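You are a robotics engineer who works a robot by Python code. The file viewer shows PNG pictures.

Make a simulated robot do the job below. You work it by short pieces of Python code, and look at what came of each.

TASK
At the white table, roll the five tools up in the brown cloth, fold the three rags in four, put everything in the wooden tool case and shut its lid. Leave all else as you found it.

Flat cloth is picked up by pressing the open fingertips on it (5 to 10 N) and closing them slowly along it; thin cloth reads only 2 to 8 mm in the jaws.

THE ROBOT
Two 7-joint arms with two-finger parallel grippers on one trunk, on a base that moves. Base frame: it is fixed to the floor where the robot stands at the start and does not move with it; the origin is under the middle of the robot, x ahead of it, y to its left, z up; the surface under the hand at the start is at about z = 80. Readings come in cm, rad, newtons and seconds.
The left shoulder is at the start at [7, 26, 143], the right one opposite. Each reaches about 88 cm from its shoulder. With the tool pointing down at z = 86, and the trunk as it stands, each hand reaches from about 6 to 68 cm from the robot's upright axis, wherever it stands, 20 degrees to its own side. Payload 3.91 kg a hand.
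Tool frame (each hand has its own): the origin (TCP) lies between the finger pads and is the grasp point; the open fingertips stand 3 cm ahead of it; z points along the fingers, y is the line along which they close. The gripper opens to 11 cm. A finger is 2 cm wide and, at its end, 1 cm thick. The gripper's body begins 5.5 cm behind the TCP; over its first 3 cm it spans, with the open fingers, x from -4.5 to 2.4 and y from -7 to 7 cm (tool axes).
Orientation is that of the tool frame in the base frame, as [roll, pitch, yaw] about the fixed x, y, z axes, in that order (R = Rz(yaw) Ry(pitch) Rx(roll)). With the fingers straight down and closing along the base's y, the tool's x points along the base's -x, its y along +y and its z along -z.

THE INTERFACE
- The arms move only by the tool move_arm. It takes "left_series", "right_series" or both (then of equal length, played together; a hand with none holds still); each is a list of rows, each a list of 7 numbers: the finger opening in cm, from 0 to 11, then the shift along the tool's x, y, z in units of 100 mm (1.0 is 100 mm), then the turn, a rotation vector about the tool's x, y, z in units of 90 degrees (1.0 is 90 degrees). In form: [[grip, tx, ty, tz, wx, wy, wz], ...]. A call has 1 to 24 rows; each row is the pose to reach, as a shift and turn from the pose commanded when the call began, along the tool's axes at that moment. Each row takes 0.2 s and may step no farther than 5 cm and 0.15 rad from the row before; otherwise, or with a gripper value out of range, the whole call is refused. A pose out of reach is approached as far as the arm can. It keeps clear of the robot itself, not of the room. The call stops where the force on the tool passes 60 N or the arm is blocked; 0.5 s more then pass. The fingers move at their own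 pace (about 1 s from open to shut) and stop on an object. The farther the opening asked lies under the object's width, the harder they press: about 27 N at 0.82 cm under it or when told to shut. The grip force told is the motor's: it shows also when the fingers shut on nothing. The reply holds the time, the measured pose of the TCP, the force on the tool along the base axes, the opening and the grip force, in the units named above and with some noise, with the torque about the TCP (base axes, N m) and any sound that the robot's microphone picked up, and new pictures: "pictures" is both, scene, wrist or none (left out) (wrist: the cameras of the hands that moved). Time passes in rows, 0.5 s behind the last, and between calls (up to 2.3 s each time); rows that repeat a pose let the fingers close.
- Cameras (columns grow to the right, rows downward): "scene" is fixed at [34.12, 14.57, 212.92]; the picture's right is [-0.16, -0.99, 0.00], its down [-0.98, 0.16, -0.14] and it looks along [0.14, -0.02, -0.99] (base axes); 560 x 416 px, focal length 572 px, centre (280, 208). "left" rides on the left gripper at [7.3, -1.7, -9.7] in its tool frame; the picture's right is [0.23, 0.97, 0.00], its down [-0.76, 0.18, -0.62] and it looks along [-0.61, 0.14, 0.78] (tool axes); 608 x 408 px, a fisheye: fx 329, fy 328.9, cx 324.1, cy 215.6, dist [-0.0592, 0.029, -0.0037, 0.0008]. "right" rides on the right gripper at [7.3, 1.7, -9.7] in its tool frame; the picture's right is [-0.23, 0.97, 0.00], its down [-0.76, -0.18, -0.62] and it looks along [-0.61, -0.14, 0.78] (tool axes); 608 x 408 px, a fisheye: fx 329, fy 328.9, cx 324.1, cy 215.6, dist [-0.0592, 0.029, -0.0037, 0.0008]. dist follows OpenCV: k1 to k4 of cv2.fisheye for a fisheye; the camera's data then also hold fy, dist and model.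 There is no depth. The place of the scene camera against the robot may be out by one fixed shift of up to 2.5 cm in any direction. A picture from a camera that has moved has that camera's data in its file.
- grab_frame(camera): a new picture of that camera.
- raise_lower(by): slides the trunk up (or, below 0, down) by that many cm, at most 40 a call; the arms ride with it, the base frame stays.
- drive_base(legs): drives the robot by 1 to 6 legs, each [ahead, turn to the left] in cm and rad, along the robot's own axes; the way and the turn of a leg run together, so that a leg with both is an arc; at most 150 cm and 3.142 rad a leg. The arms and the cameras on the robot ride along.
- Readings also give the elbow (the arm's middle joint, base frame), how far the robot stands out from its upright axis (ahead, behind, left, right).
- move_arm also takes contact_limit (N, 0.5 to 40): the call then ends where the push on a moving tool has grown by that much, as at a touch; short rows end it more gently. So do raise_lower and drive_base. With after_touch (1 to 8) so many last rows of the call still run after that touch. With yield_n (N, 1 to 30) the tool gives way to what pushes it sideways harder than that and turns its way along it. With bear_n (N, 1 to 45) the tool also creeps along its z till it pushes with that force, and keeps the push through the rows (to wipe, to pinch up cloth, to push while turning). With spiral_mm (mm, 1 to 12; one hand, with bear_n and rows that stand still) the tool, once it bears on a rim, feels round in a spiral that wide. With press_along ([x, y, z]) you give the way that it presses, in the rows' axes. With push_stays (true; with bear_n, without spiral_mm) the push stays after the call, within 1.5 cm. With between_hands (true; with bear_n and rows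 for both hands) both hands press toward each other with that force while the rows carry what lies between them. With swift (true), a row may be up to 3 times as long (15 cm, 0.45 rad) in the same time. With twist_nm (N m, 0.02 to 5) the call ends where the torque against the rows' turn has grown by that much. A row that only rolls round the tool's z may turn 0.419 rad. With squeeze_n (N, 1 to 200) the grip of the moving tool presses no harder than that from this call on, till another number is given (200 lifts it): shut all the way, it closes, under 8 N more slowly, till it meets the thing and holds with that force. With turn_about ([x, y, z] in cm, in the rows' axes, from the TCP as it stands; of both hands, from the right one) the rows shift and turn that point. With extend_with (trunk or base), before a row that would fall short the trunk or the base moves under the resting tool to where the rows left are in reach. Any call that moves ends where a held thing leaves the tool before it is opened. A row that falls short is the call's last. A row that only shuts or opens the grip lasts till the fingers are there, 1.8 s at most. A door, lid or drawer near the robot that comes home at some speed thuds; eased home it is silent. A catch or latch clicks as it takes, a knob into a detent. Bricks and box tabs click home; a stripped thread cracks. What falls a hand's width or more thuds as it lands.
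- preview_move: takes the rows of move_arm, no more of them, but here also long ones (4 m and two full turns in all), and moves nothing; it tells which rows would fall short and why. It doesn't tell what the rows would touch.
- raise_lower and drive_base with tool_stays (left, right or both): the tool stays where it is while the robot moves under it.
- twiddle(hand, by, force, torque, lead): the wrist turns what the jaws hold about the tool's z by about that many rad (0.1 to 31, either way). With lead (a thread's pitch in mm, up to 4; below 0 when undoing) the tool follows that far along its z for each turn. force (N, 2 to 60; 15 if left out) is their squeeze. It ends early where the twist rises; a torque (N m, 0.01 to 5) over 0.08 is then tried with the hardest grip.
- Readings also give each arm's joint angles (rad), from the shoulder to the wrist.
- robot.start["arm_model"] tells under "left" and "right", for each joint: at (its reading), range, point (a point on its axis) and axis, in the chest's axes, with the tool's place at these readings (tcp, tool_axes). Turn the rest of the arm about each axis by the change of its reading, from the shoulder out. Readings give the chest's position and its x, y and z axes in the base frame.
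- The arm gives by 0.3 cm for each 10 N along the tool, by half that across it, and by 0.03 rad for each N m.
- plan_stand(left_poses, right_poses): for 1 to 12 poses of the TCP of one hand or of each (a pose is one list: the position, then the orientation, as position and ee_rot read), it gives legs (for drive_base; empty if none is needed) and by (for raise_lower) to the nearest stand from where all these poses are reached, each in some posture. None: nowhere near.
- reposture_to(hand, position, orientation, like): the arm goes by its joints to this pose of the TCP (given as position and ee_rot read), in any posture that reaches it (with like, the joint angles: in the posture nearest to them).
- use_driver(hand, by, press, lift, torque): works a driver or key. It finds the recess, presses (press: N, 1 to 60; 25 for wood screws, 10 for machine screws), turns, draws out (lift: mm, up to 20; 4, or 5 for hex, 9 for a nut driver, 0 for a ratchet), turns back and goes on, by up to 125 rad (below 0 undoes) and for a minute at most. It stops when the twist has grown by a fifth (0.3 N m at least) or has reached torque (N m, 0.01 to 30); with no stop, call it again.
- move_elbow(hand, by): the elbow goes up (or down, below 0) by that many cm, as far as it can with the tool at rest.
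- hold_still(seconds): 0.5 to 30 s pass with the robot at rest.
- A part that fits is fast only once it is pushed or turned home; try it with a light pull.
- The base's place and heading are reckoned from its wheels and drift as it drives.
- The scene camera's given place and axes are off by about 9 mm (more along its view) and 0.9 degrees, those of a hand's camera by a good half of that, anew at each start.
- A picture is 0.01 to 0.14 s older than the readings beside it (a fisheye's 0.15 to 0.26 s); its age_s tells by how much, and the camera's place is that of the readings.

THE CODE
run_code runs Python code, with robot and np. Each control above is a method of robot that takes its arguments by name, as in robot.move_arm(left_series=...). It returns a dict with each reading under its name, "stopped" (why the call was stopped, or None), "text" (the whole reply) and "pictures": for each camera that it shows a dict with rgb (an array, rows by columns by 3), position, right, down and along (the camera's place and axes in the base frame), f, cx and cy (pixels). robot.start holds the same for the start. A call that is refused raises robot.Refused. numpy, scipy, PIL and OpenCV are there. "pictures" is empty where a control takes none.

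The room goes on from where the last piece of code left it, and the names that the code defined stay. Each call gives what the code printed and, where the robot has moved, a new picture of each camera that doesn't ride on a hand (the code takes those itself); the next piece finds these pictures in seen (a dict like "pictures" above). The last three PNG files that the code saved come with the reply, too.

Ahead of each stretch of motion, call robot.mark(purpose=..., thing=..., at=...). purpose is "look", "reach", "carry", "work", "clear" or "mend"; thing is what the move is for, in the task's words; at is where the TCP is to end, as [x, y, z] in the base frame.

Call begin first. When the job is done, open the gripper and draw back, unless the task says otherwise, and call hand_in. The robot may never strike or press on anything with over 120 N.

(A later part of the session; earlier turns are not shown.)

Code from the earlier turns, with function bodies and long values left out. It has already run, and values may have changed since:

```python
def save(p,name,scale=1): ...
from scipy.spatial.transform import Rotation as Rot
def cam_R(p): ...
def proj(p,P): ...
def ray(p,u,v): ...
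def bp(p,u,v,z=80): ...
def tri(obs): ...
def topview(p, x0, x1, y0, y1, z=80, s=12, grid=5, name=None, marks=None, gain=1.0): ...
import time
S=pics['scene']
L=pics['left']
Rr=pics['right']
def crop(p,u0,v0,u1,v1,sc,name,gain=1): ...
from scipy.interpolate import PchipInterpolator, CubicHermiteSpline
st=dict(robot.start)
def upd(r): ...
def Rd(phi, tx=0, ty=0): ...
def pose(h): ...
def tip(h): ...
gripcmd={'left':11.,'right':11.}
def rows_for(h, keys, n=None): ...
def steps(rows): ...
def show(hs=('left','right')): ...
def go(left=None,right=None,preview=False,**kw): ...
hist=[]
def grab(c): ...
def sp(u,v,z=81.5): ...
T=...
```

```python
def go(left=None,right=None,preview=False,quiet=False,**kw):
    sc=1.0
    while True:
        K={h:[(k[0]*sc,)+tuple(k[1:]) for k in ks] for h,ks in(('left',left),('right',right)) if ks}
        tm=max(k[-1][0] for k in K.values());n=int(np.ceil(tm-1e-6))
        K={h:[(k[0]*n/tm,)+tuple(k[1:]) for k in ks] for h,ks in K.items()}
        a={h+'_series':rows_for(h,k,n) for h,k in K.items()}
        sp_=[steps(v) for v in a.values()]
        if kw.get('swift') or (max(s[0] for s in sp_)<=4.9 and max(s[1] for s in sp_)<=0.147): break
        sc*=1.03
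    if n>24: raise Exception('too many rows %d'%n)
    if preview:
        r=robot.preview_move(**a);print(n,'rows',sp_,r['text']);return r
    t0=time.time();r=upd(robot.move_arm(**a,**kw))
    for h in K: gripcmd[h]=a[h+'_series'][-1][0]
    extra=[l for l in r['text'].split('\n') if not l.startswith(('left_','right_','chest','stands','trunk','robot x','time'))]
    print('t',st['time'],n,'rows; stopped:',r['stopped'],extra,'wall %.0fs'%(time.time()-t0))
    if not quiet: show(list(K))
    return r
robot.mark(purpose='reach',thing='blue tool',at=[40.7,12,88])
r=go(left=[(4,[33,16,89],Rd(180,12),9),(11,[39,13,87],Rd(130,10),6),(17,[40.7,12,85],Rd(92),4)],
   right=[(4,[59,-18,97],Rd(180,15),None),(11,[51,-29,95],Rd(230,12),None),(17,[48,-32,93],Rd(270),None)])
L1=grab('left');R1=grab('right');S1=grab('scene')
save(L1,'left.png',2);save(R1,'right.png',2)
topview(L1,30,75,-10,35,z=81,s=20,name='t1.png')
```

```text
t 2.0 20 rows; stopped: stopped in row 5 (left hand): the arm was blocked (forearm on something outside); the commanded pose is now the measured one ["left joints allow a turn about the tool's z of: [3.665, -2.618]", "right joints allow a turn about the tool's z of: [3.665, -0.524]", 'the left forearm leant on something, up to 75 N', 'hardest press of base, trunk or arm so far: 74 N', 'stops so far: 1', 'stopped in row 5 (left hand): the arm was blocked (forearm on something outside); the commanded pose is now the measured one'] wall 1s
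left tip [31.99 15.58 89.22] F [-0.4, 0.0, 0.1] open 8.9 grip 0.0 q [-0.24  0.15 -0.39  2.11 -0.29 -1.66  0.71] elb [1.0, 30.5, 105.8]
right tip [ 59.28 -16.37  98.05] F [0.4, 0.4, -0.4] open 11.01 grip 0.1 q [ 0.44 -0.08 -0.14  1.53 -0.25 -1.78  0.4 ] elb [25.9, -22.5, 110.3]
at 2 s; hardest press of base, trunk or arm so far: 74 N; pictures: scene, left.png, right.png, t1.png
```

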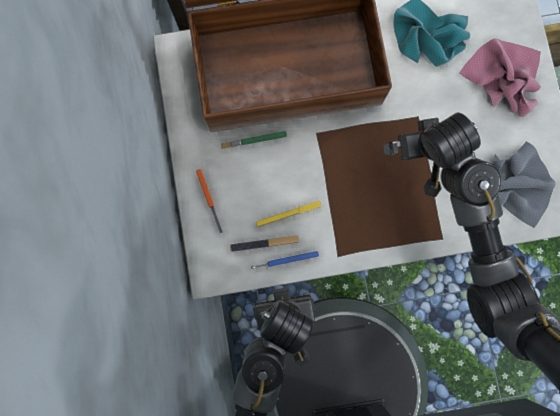

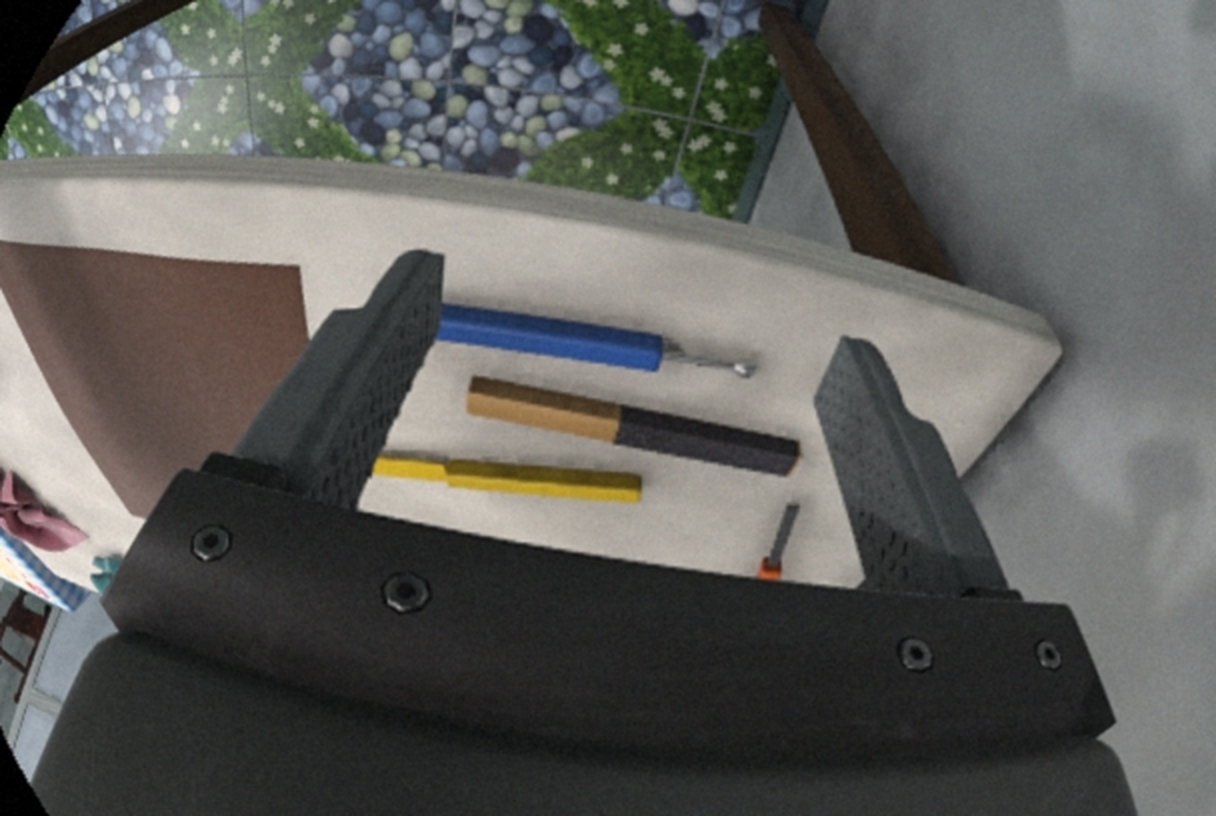

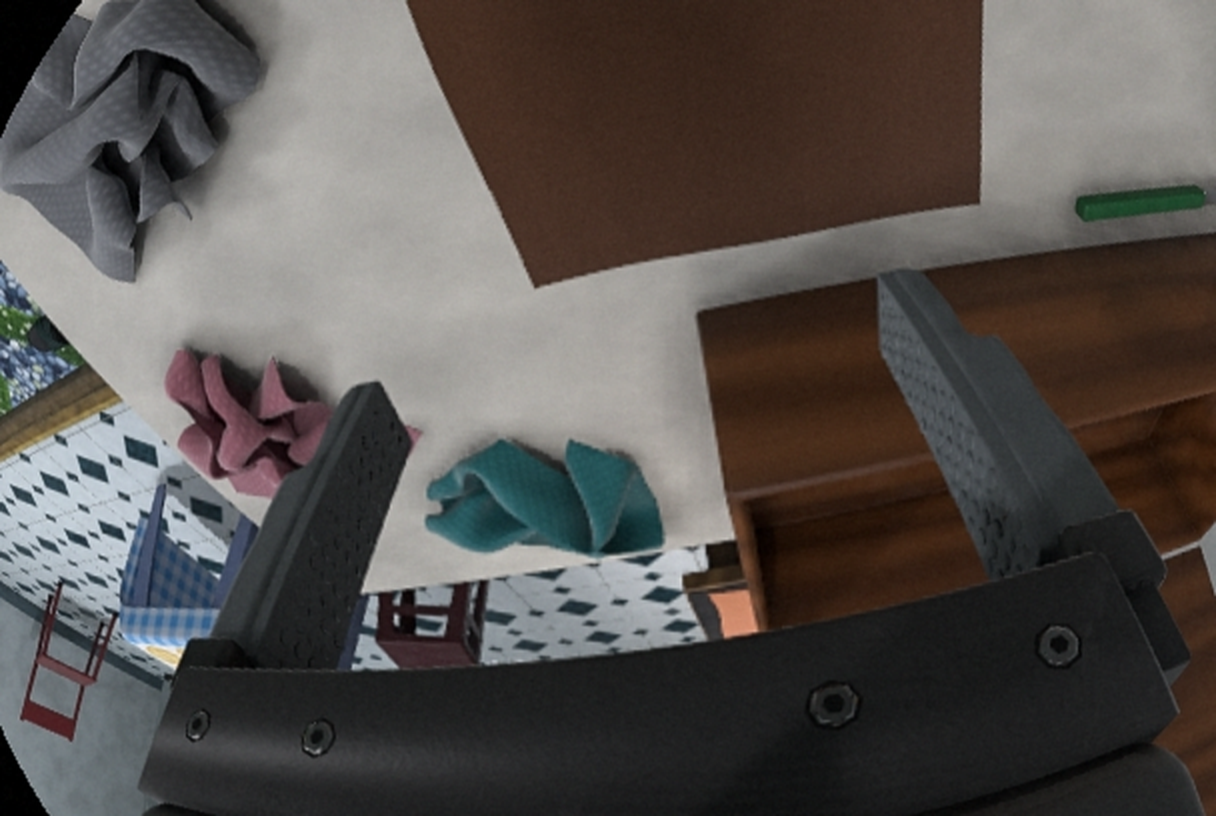

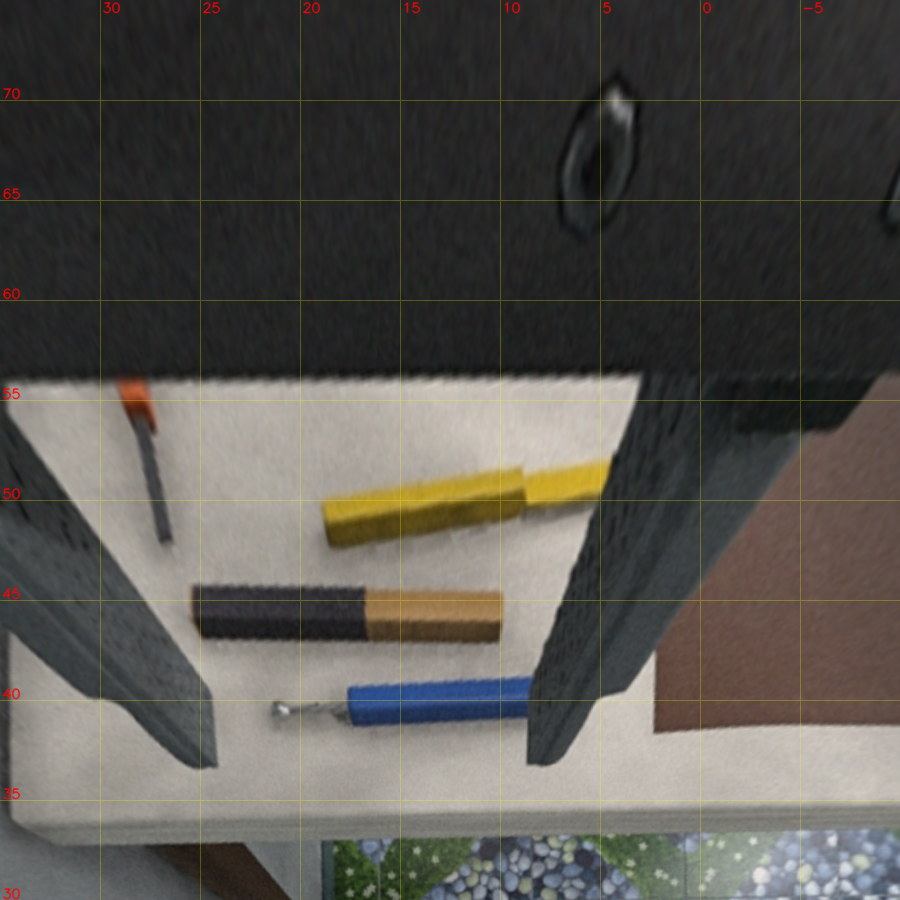

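```python
print(r['text'])
print(r.keys())
rr=robot.preview_move(left_series=[[9,0,0,-0.1,0,0,0]]);print(rr)
print('dark thing',bp(Rr,40,195,0),bp(R1,20,167,0),tri([(Rr,40,195),(R1,20,167)]))
print('table right edge',bp(Rr,0,105),bp(Rr,60,215),bp(R1,30,175))
topview(Rr,0,200,-220,0,z=0,s=5,grid=20,name='t1.png')
topview(L,-20,200,-180,50,z=0,s=5,grid=20,name='t2.png')
```

```text
time: 2.0
left_position: [31.42, 15.59, 92.17]
left_ee_rot: [-3.138, 0.19, -3.138]
left_force: [-0.4, 0.0, 0.1]
left_wrist_torque: [0.01, -0.06, 0.01]
left_opening: 8.9
left_grasp_force: 0.0
left_joint angles: [-0.237, 0.148, -0.389, 2.112, -0.29, -1.663, 0.707]
left_elbow: [1.0, 30.5, 105.8]
right_position: [58.65, -16.37, 100.98]
right_ee_rot: [-3.142, 0.213, -3.14]
right_force: [0.4, 0.4, -0.4]
right_wrist_torque: [-0.06, 0.01, -0.01]
right_opening: 11.01
right_grasp_force: 0.1
right_joint angles: [0.44, -0.082, -0.143, 1.532, -0.248, -1.775, 0.398]
right_elbow: [25.9, -22.5, 110.3]
left joints allow a turn about the tool's z of: [3.665, -2.618]
right joints allow a turn about the tool's z of: [3.665, -0.524]
the left forearm leant on something, up to 75 N
trunk travel left (down, up): [-94.1, -0.1]
robot x, y, heading: [0.01, -0.18, 0.002]
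stands out: [62.0, 28.0, 37.0, 33.0]
chest position: [0.07, -0.51, 143.05]
chest axes: [[1.0, 0.0003, -0.0004], [-0.0003, 1.0, 0.0039], [0.0004, -0.0039, 1.0]]
hardest press of base, trunk or arm so far: 74 N
stops so far: 1
stopped in row 5 (left hand): the arm was blocked (forearm on something outside); the commanded pose is now the measured one
dict_keys(['stopped', 'text', 'time', 'left_position', 'left_ee_rot', 'left_force', 'left_wrist_torque', 'left_opening', 'left_grasp_force', 'left_joint angles', 'left_elbow', 'right_position', 'right_ee_rot', 'right_force', 'right_wrist_torque', 'right_opening', 'right_grasp_force', 'right_joint angles', 'right_elbow', "left joints allow a turn about the tool's z of", "right joints allow a turn about the tool's z of", 'the left forearm leant on something, up to 75 N', 'trunk travel left (down, up)', 'robot x, y, heading', 'stands out', 'chest position', 'chest axes', 'hardest press of base, trunk or arm so far', 'stops so far', 'stopped in row 5 (left hand)', 'pictures'])
{'stopped': None, 'text': 'every row is in reach', 'every row is in reach': '', 'pictures': {}}
dark thing [  87.32826127 -191.63480825    0.        ] [  86.83006225 -199.4471918     0.        ] (array([  75.24366284, -135.77442239,   36.37369054]), [np.float64(1.54), np.float64(1.54)])
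table right edge [ 44.90651072 -61.92214629  80.        ] [ 67.89730648 -62.47031998  80.        ] [ 61.57946165 -63.03146715  80.        ]
at 2 s; hardest press of base, trunk or arm so far: 74 N; pictures: scene, t1.png, t2.png
```

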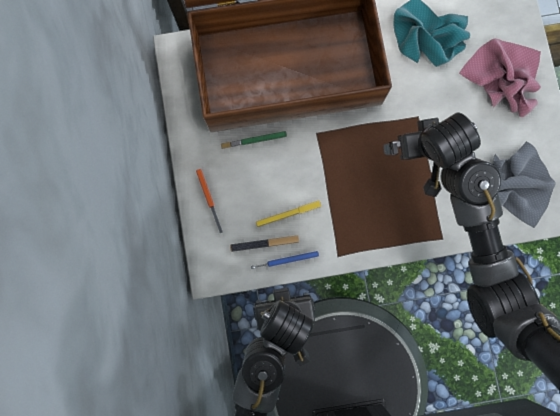

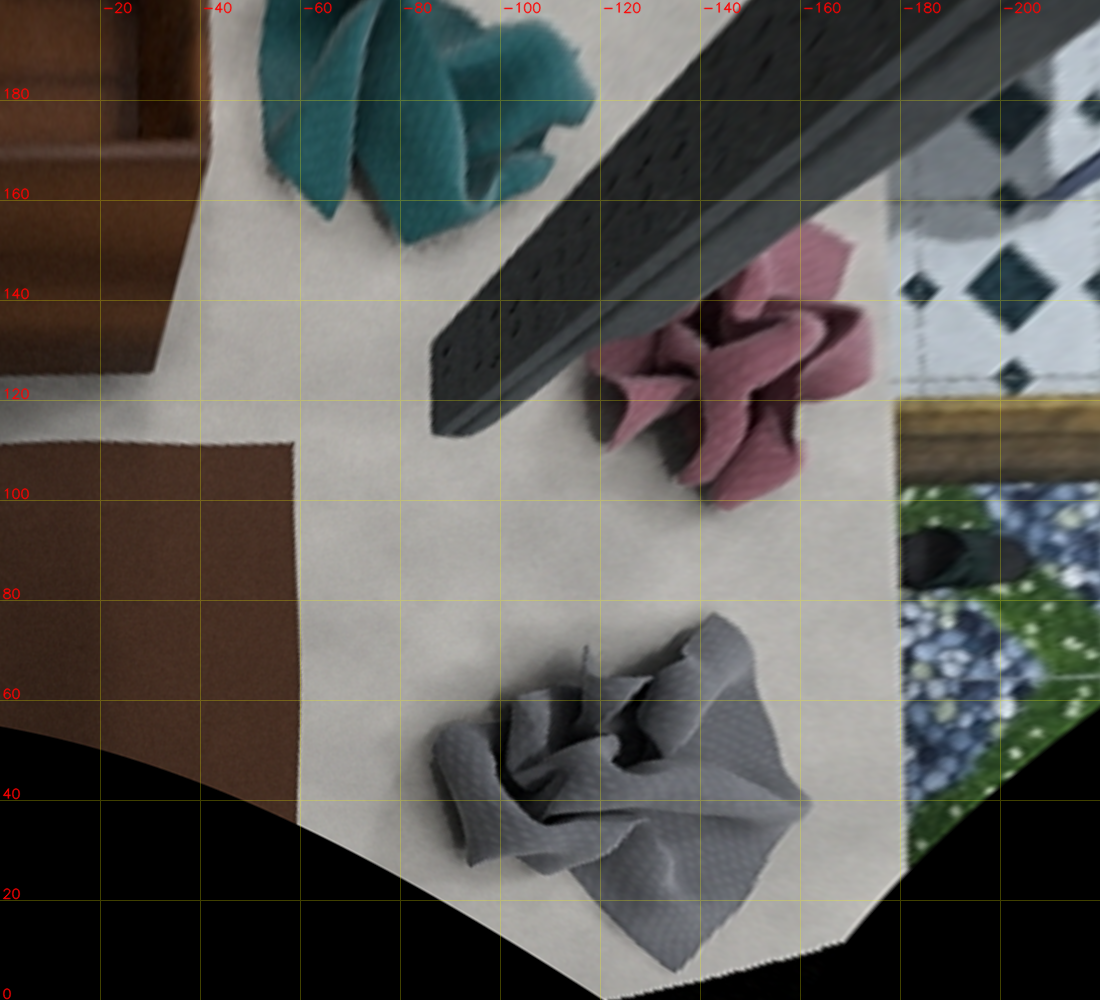

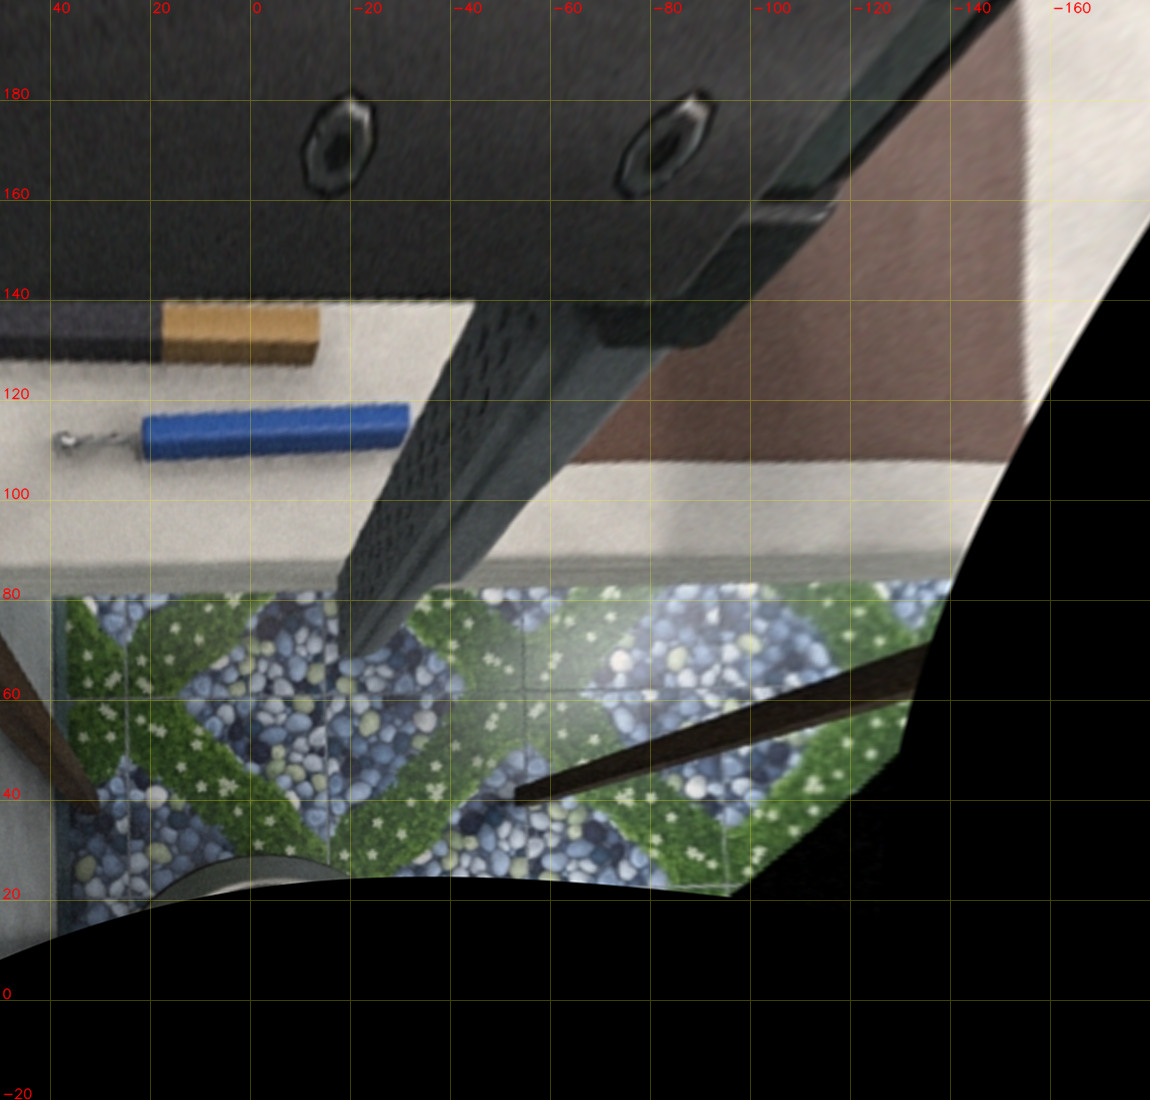

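```python
from scipy.optimize import least_squares
AM=robot.start['arm_model']
def fk(h,q):
    m=AM[h];R=np.eye(3);t=np.zeros(3);pts=[]
    for i in range(7):
        p=np.array(m['point'][i]);a=np.array(m['axis'][i]);a=a/np.linalg.norm(a)
        pts.append(R@p+t)
        Ri=Rot.from_rotvec(a*(q[i]-m['at'][i])).as_matrix()
        t=R@(p-Ri@p)+t;R=R@Ri
    P=R@np.array(m['tcp'])+t;Rt=R@np.array(m['tool_axes']).T
    C=np.array(st['chest axes']).T;c=np.array(st['chest position'])
    return C@P+c,C@Rt,np.array(pts)@C.T+c
def ik(h,P,R,q0,ey=None,w=0.02):
    lo,hi=np.array(AM[h]['range']).T
    def f(q):
        p,r_,pts=fk(h,q)
        e=[(p-P),30*Rot.from_matrix(R.T@r_).as_rotvec(),w*(q-q0)]
        if ey is not None:e.append([0.1*(pts[3][1]-ey)])
        return np.concatenate(e)
    s_=least_squares(f,np.clip(q0,lo+1e-3,hi-1e-3),bounds=(lo,hi));p,r_,pts=fk(h,s_.x)
    return s_.x,np.linalg.norm(s_.fun[:6]),pts[3]
q=np.array(st['left_joint angles']);print(fk('left',q)[0],fk('left',q)[2][3])
P,R=pose('left');qq,e,el=ik('left',P,R,q,ey=27.);print(qq.round(2),e,el)
robot.mark(purpose='mend',thing='left elbow off the wall',at=list(P))
r=upd(robot.reposture_to(hand='left',position=list(P),orientation=st['left_ee_rot'],like=list(qq)));print(r['text'])
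```

```text
[31.44027224 15.5772906  92.18973625] [  0.99132716  30.06217245 105.95636447]
[-0.26  0.06 -0.25  2.11 -0.55 -1.67  0.8 ] 3.258393166573647e-05 [  0.24000913  27.00128794 105.83701157]
time: 3.0
left_position: [31.4, 15.55, 92.28]
left_ee_rot: [-3.136, 0.19, -3.136]
left_force: [0.0, 0.4, 0.0]
left_wrist_torque: [-0.05, 0.0, -0.01]
left_opening: 8.9
left_grasp_force: 0.0
left_joint angles: [-0.25, 0.073, -0.286, 2.108, -0.513, -1.677, 0.805]
left_elbow: [0.5, 27.9, 105.7]
right_position: [58.57, -16.06, 101.15]
right_ee_rot: [-3.138, 0.213, -3.138]
right_force: [0.0, 0.7, -0.4]
right_wrist_torque: [-0.12, -0.02, -0.04]
right_opening: 11.01
right_grasp_force: 0.1
right_joint angles: [0.44, -0.082, -0.14, 1.536, -0.248, -1.778, 0.396]
right_elbow: [25.8, -22.5, 110.3]
the left forearm leant on something, up to 38 N
trunk travel left (down, up): [-94.1, -0.1]
robot x, y, heading: [-0.01, -0.18, 0.004]
stands out: [62.0, 28.0, 34.0, 32.0]
chest position: [0.0, -0.07, 143.07]
chest axes: [[1.0, 0.0016, 0.0], [-0.0016, 1.0, 0.0006], [0.0, -0.0006, 1.0]]
hardest press of base, trunk or arm so far: 74 N
stops so far: 1
at 3 s; hardest press of base, trunk or arm so far: 74 N; pictures: scene
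```

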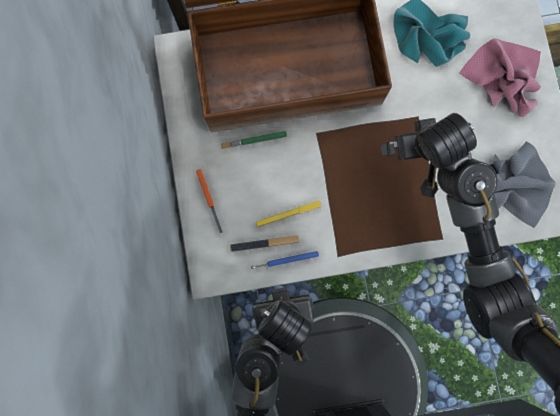

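```python
robot.mark(purpose='reach',thing='the five tools (stand clear of the wall, at the middle of the table)',at=[44,-2,92])
r=upd(robot.drive_base(legs=[[3,-1.1],[16,0],[3,1.1]]));print(r['text'])
L2=grab('left');R2=grab('right');S2=grab('scene')
save(L2,'left.png',2);save(R2,'right.png',2)
```

```text
time: 10.1
left_position: [43.46, -1.3, 92.27]
left_ee_rot: [-3.137, 0.19, -3.135]
left_force: [-0.2, -0.2, -0.3]
left_wrist_torque: [0.03, -0.03, 0.01]
left_opening: 8.9
left_grasp_force: 0.0
left_joint angles: [-0.25, 0.072, -0.283, 2.107, -0.513, -1.677, 0.799]
left_elbow: [12.5, 10.9, 105.7]
right_position: [70.72, -32.8, 101.12]
right_ee_rot: [-3.138, 0.213, -3.136]
right_force: [0.2, 0.4, -0.1]
right_wrist_torque: [-0.06, 0.02, -0.01]
right_opening: 11.01
right_grasp_force: 0.0
right_joint angles: [0.44, -0.082, -0.143, 1.532, -0.246, -1.777, 0.398]
right_elbow: [38.0, -39.4, 110.3]
trunk travel left (down, up): [-94.1, -0.1]
robot x, y, heading: [12.49, -16.75, -0.001]
stands out: [62.0, 28.0, 34.0, 32.0]
chest position: [12.07, -17.04, 143.07]
chest axes: [[1.0, 0.004, -0.0001], [-0.004, 1.0, 0.0004], [0.0001, -0.0004, 1.0]]
hardest press of base, trunk or arm so far: 74 N
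stops so far: 1
at 10 s; hardest press of base, trunk or arm so far: 74 N; pictures: scene, left.png, right.png
```

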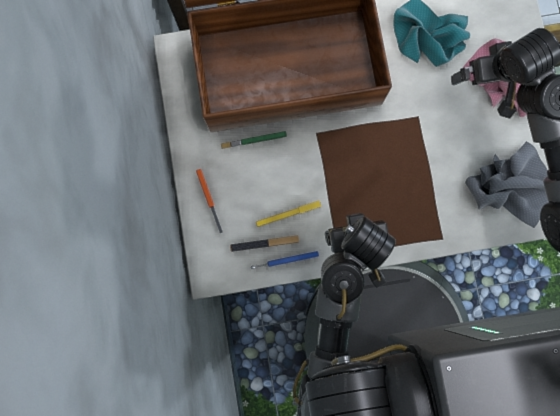

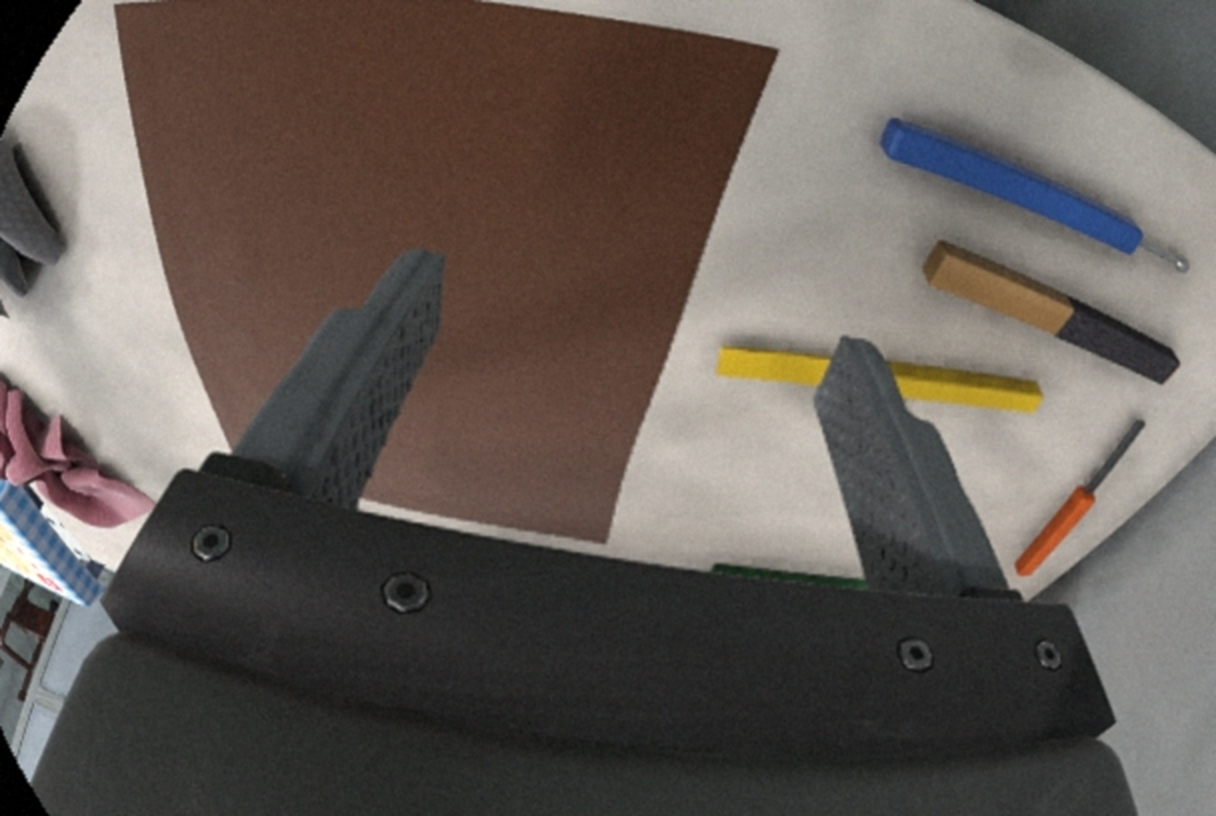

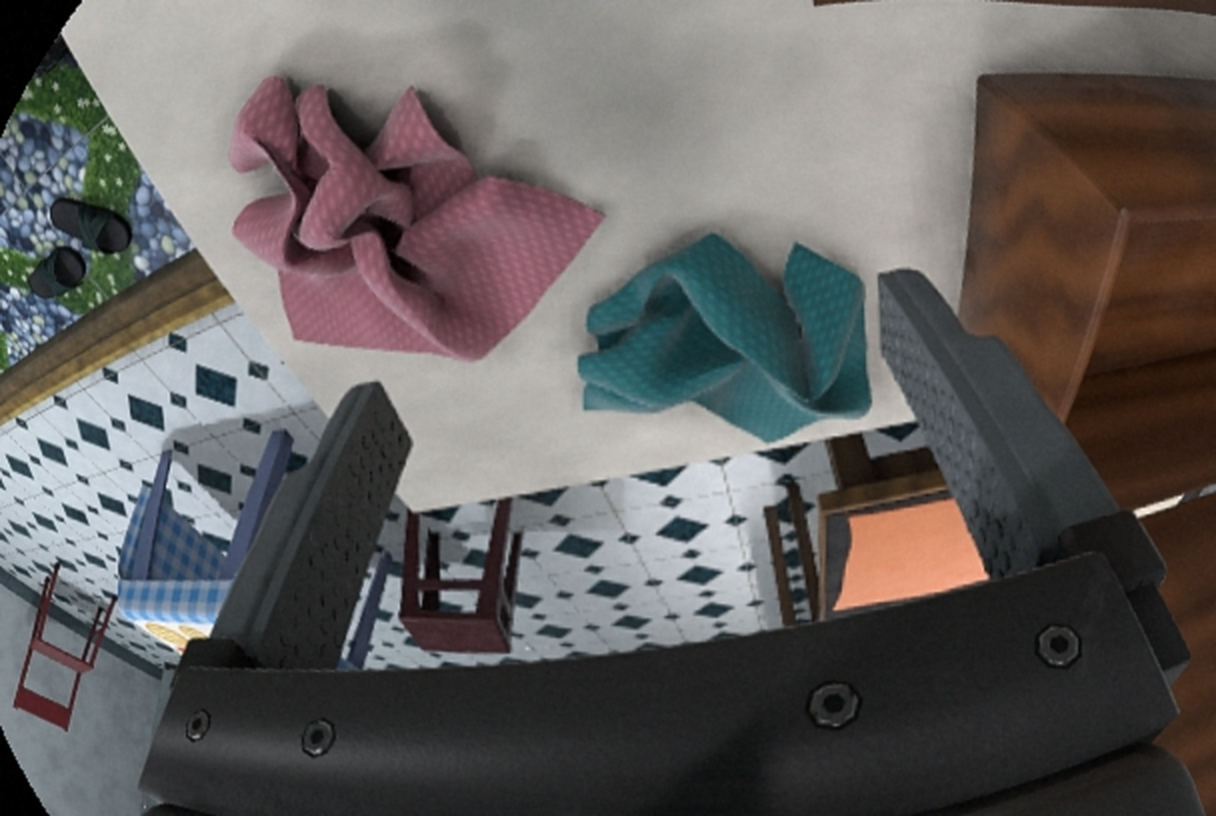

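```python
topview(L2,30,75,-30,35,z=80,s=18,name='t1.png')
topview(R2,60,105,-65,0,z=80,s=18,name='t2.png')
topview(S2,30,105,-60,35,z=80,s=13,name='t3.png')
print(tri([(L2,778/2,48/2),(L1,300/2,266/2)]))
print(tri([(L2,607/2,543/2),(Rr,900/2,260/2),(R1,979/2,203/2)]))
print(tri([(R2,977/2,76/2),(Rr,636/2,375/2),(R1,697/2,312/2)]))
print(tri([(R2,1123/2,209/2),(Rr,633/2,527/2),(R1,727/2,495/2)]))
```

```text
(array([39.19560848,  1.47074966, 79.67891419]), [np.float64(0.28), np.float64(0.28)])
(array([70.18807468,  1.60103239, 78.91261482]), [np.float64(0.15), np.float64(0.37), np.float64(0.24)])
(array([ 73.5179957 , -16.06279326,  80.83087813]), [np.float64(0.2), np.float64(0.17), np.float64(0.15)])
(array([ 73.49287391, -15.98652932,  93.22293057]), [np.float64(0.26), np.float64(0.29), np.float64(0.18)])
at 10 s; hardest press of base, trunk or arm so far: 74 N; pictures: t1.png, t2.png, t3.png
```

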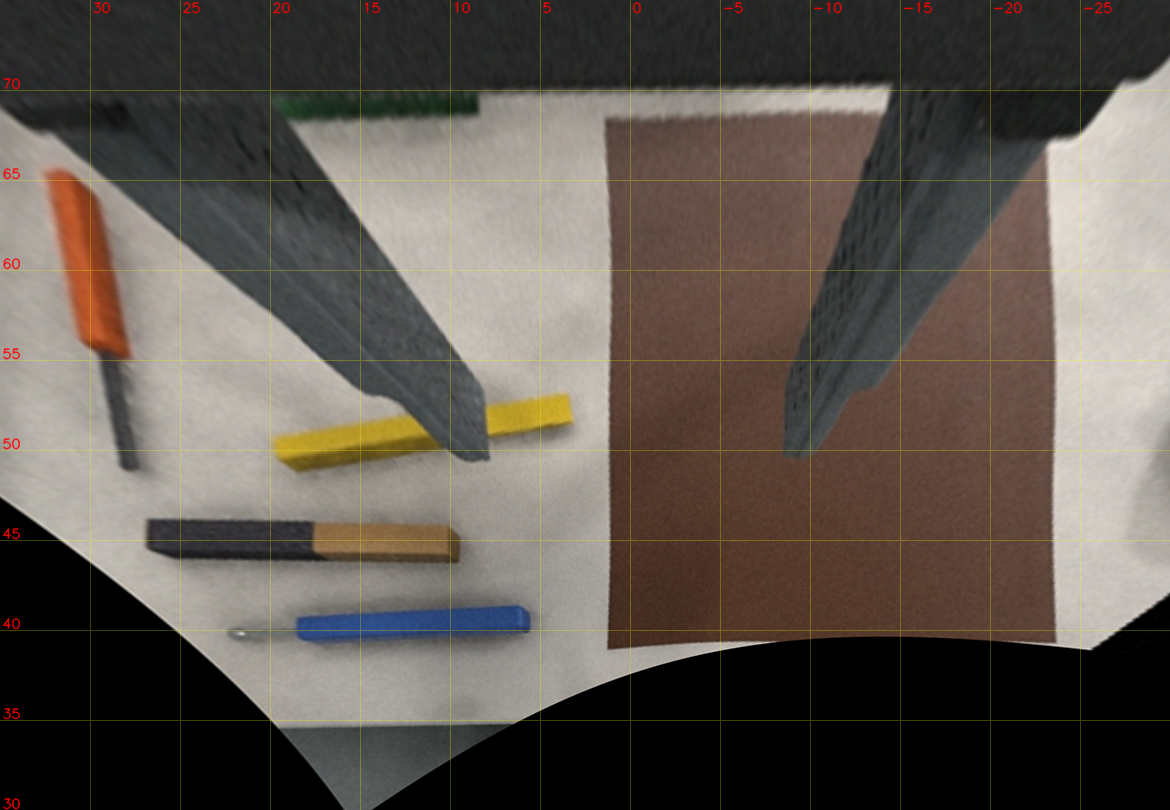

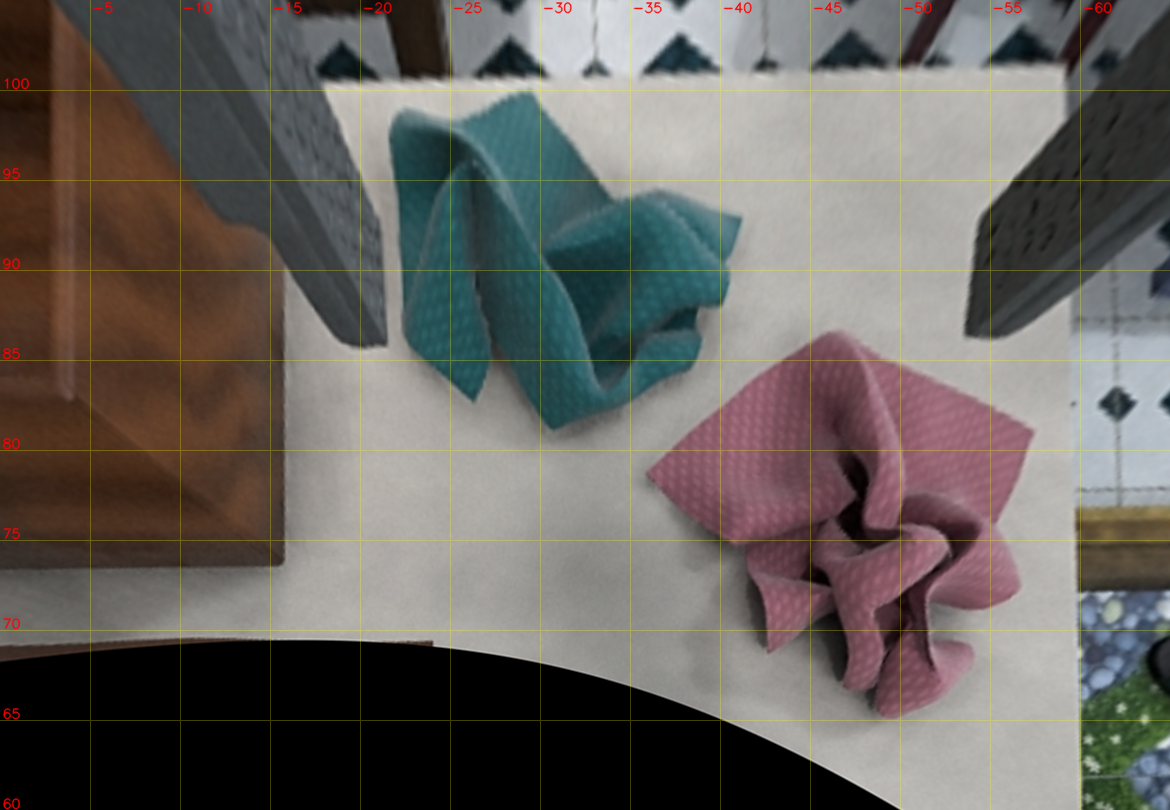

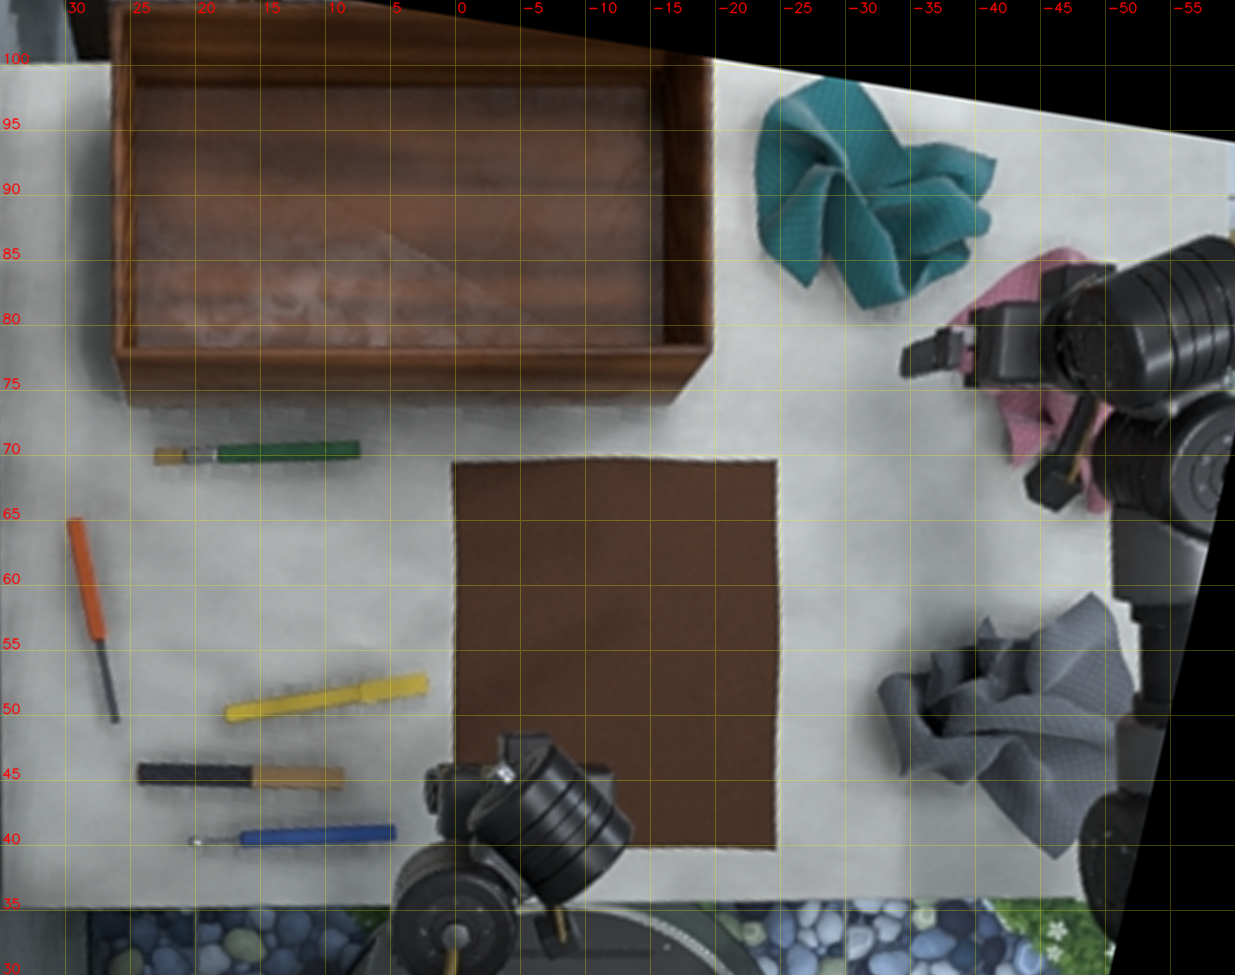

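```python
K=[(7,[43,6,87.5],Rd(140,9),6),(14,[40.2,12.3,85],Rd(92),4)]
rr=go(left=K,preview=True)
if 'every' in rr['text']:
    robot.mark(purpose='reach',thing='blue tool',at=[40.2,12.3,88])
    r=go(left=K)
    L3=grab('left');save(L3,'left.png',2)
    topview(L3,30,60,-10,25,z=81.3,s=28,name='t1.png',grid=2)
```

```text
14 rows [(np.float64(1.23), np.float64(0.146))] every row is in reach
t 13.7 14 rows; stopped: None ["left joints allow a turn about the tool's z of: [0.0, -5.236]", 'hardest press of base, trunk or arm so far: 74 N', 'stops so far: 1'] wall 2s
left tip [40.16 12.37 85.06] F [0.1, -0.1, 0.0] open 4.0 grip 0.1 q [-0.29 -0.18  0.37  2.03 -0.42 -1.7  -1.53] elb [11.0, 3.2, 106.4]
at 14 s; hardest press of base, trunk or arm so far: 74 N; pictures: scene, left.png, t1.png
```

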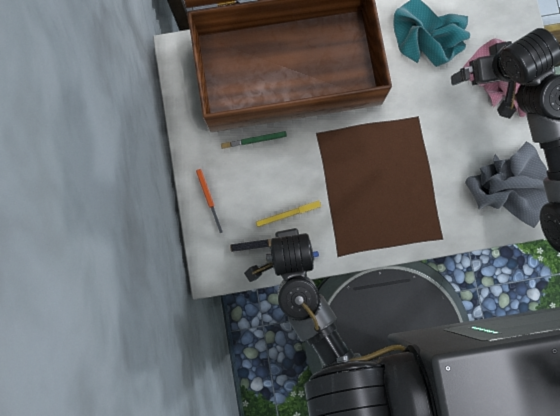

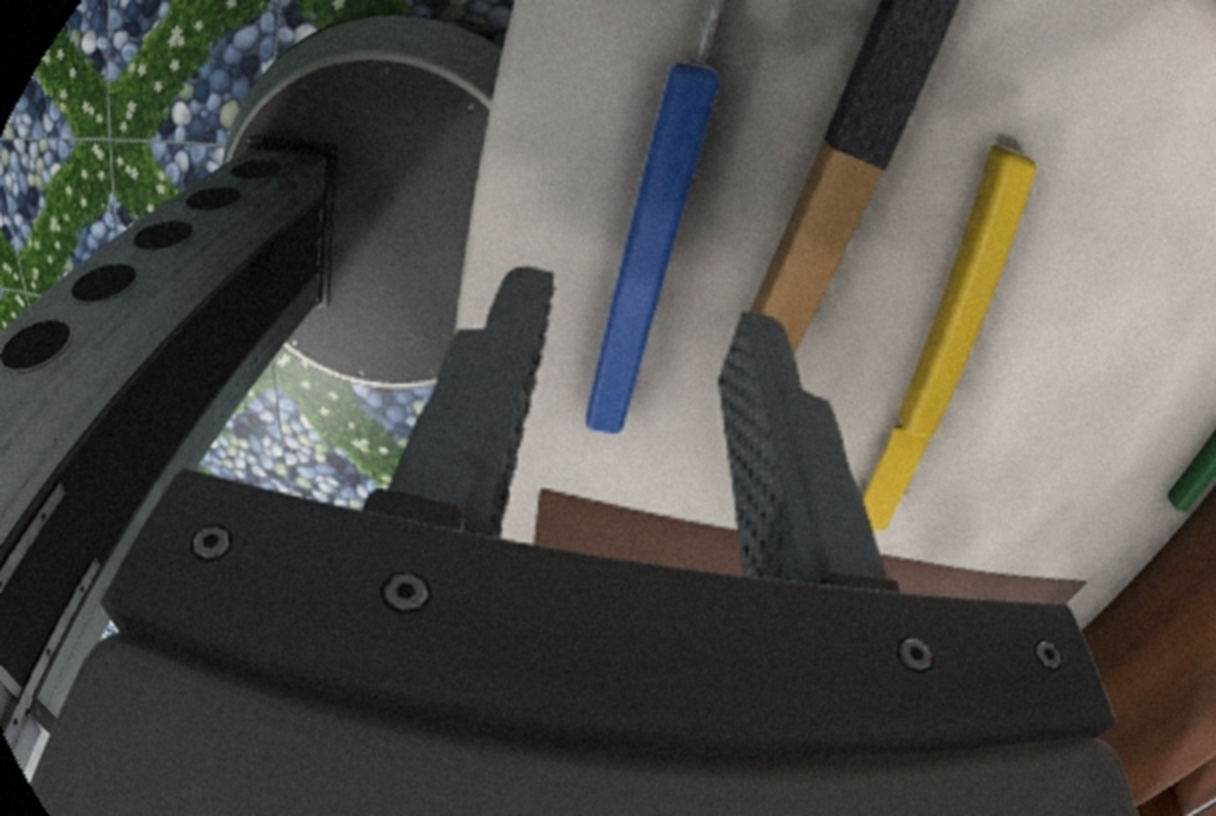

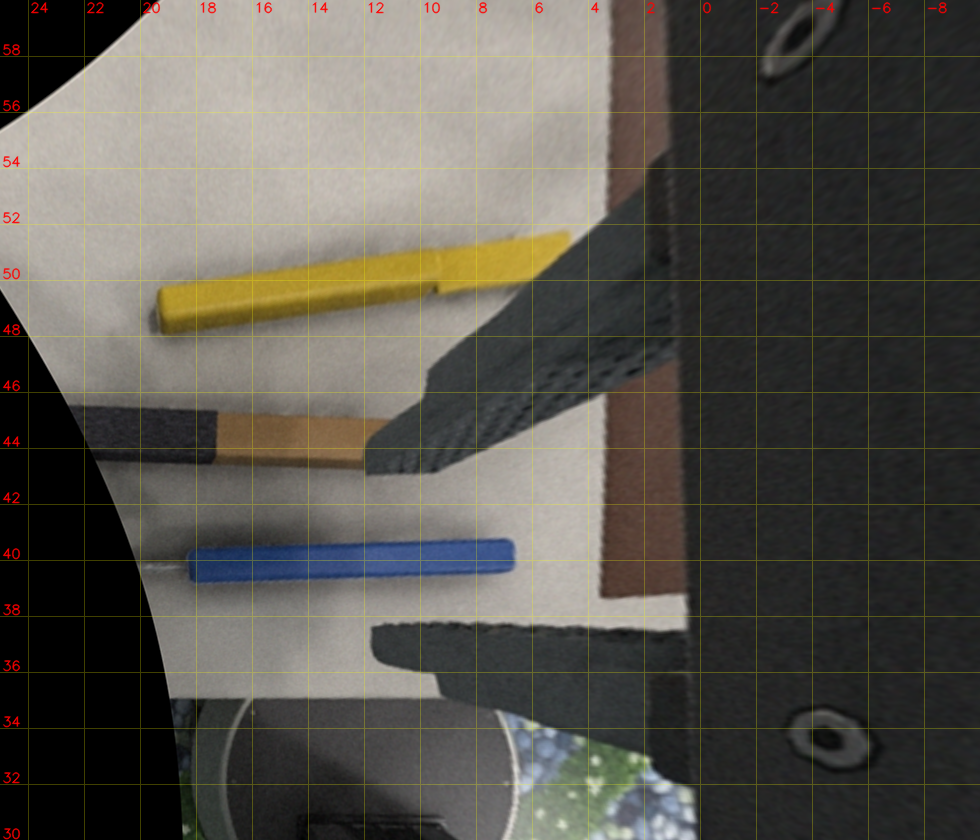

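```python
robot.mark(purpose='reach',thing='blue tool',at=[40.0,12.6,83.2])
r=go(left=[(4,[40.0,12.6,81.5],Rd(92),3.0),(10,[40.0,12.6,79.3],Rd(92),3.0)],contact_limit=3)
L4=grab('left');save(L4,'left.png',2)
```

```text
t 16.6 10 rows; stopped: stopped in row 9 (left hand): the force on the tool changed by as much as was asked; the commanded pose now lies on the row's line, as far along as the tool got ["left joints allow a turn about the tool's z of: [2.443, -5.76]", 'hardest press of base, trunk or arm so far: 74 N', 'stops so far: 1', "stopped in row 9 (left hand): the force on the tool changed by as much as was asked; the commanded pose now lies on the row's line, as far along as the tool got"] wall 1s
left tip [40.04 12.49 79.99] F [0.4, -0.3, 0.7] open 2.9 grip 0.1 q [-0.31 -0.07  0.27  1.86 -0.42 -1.53 -1.4 ] elb [10.2, 7.2, 106.2]
at 17 s; hardest press of base, trunk or arm so far: 74 N; pictures: scene, left.png
```

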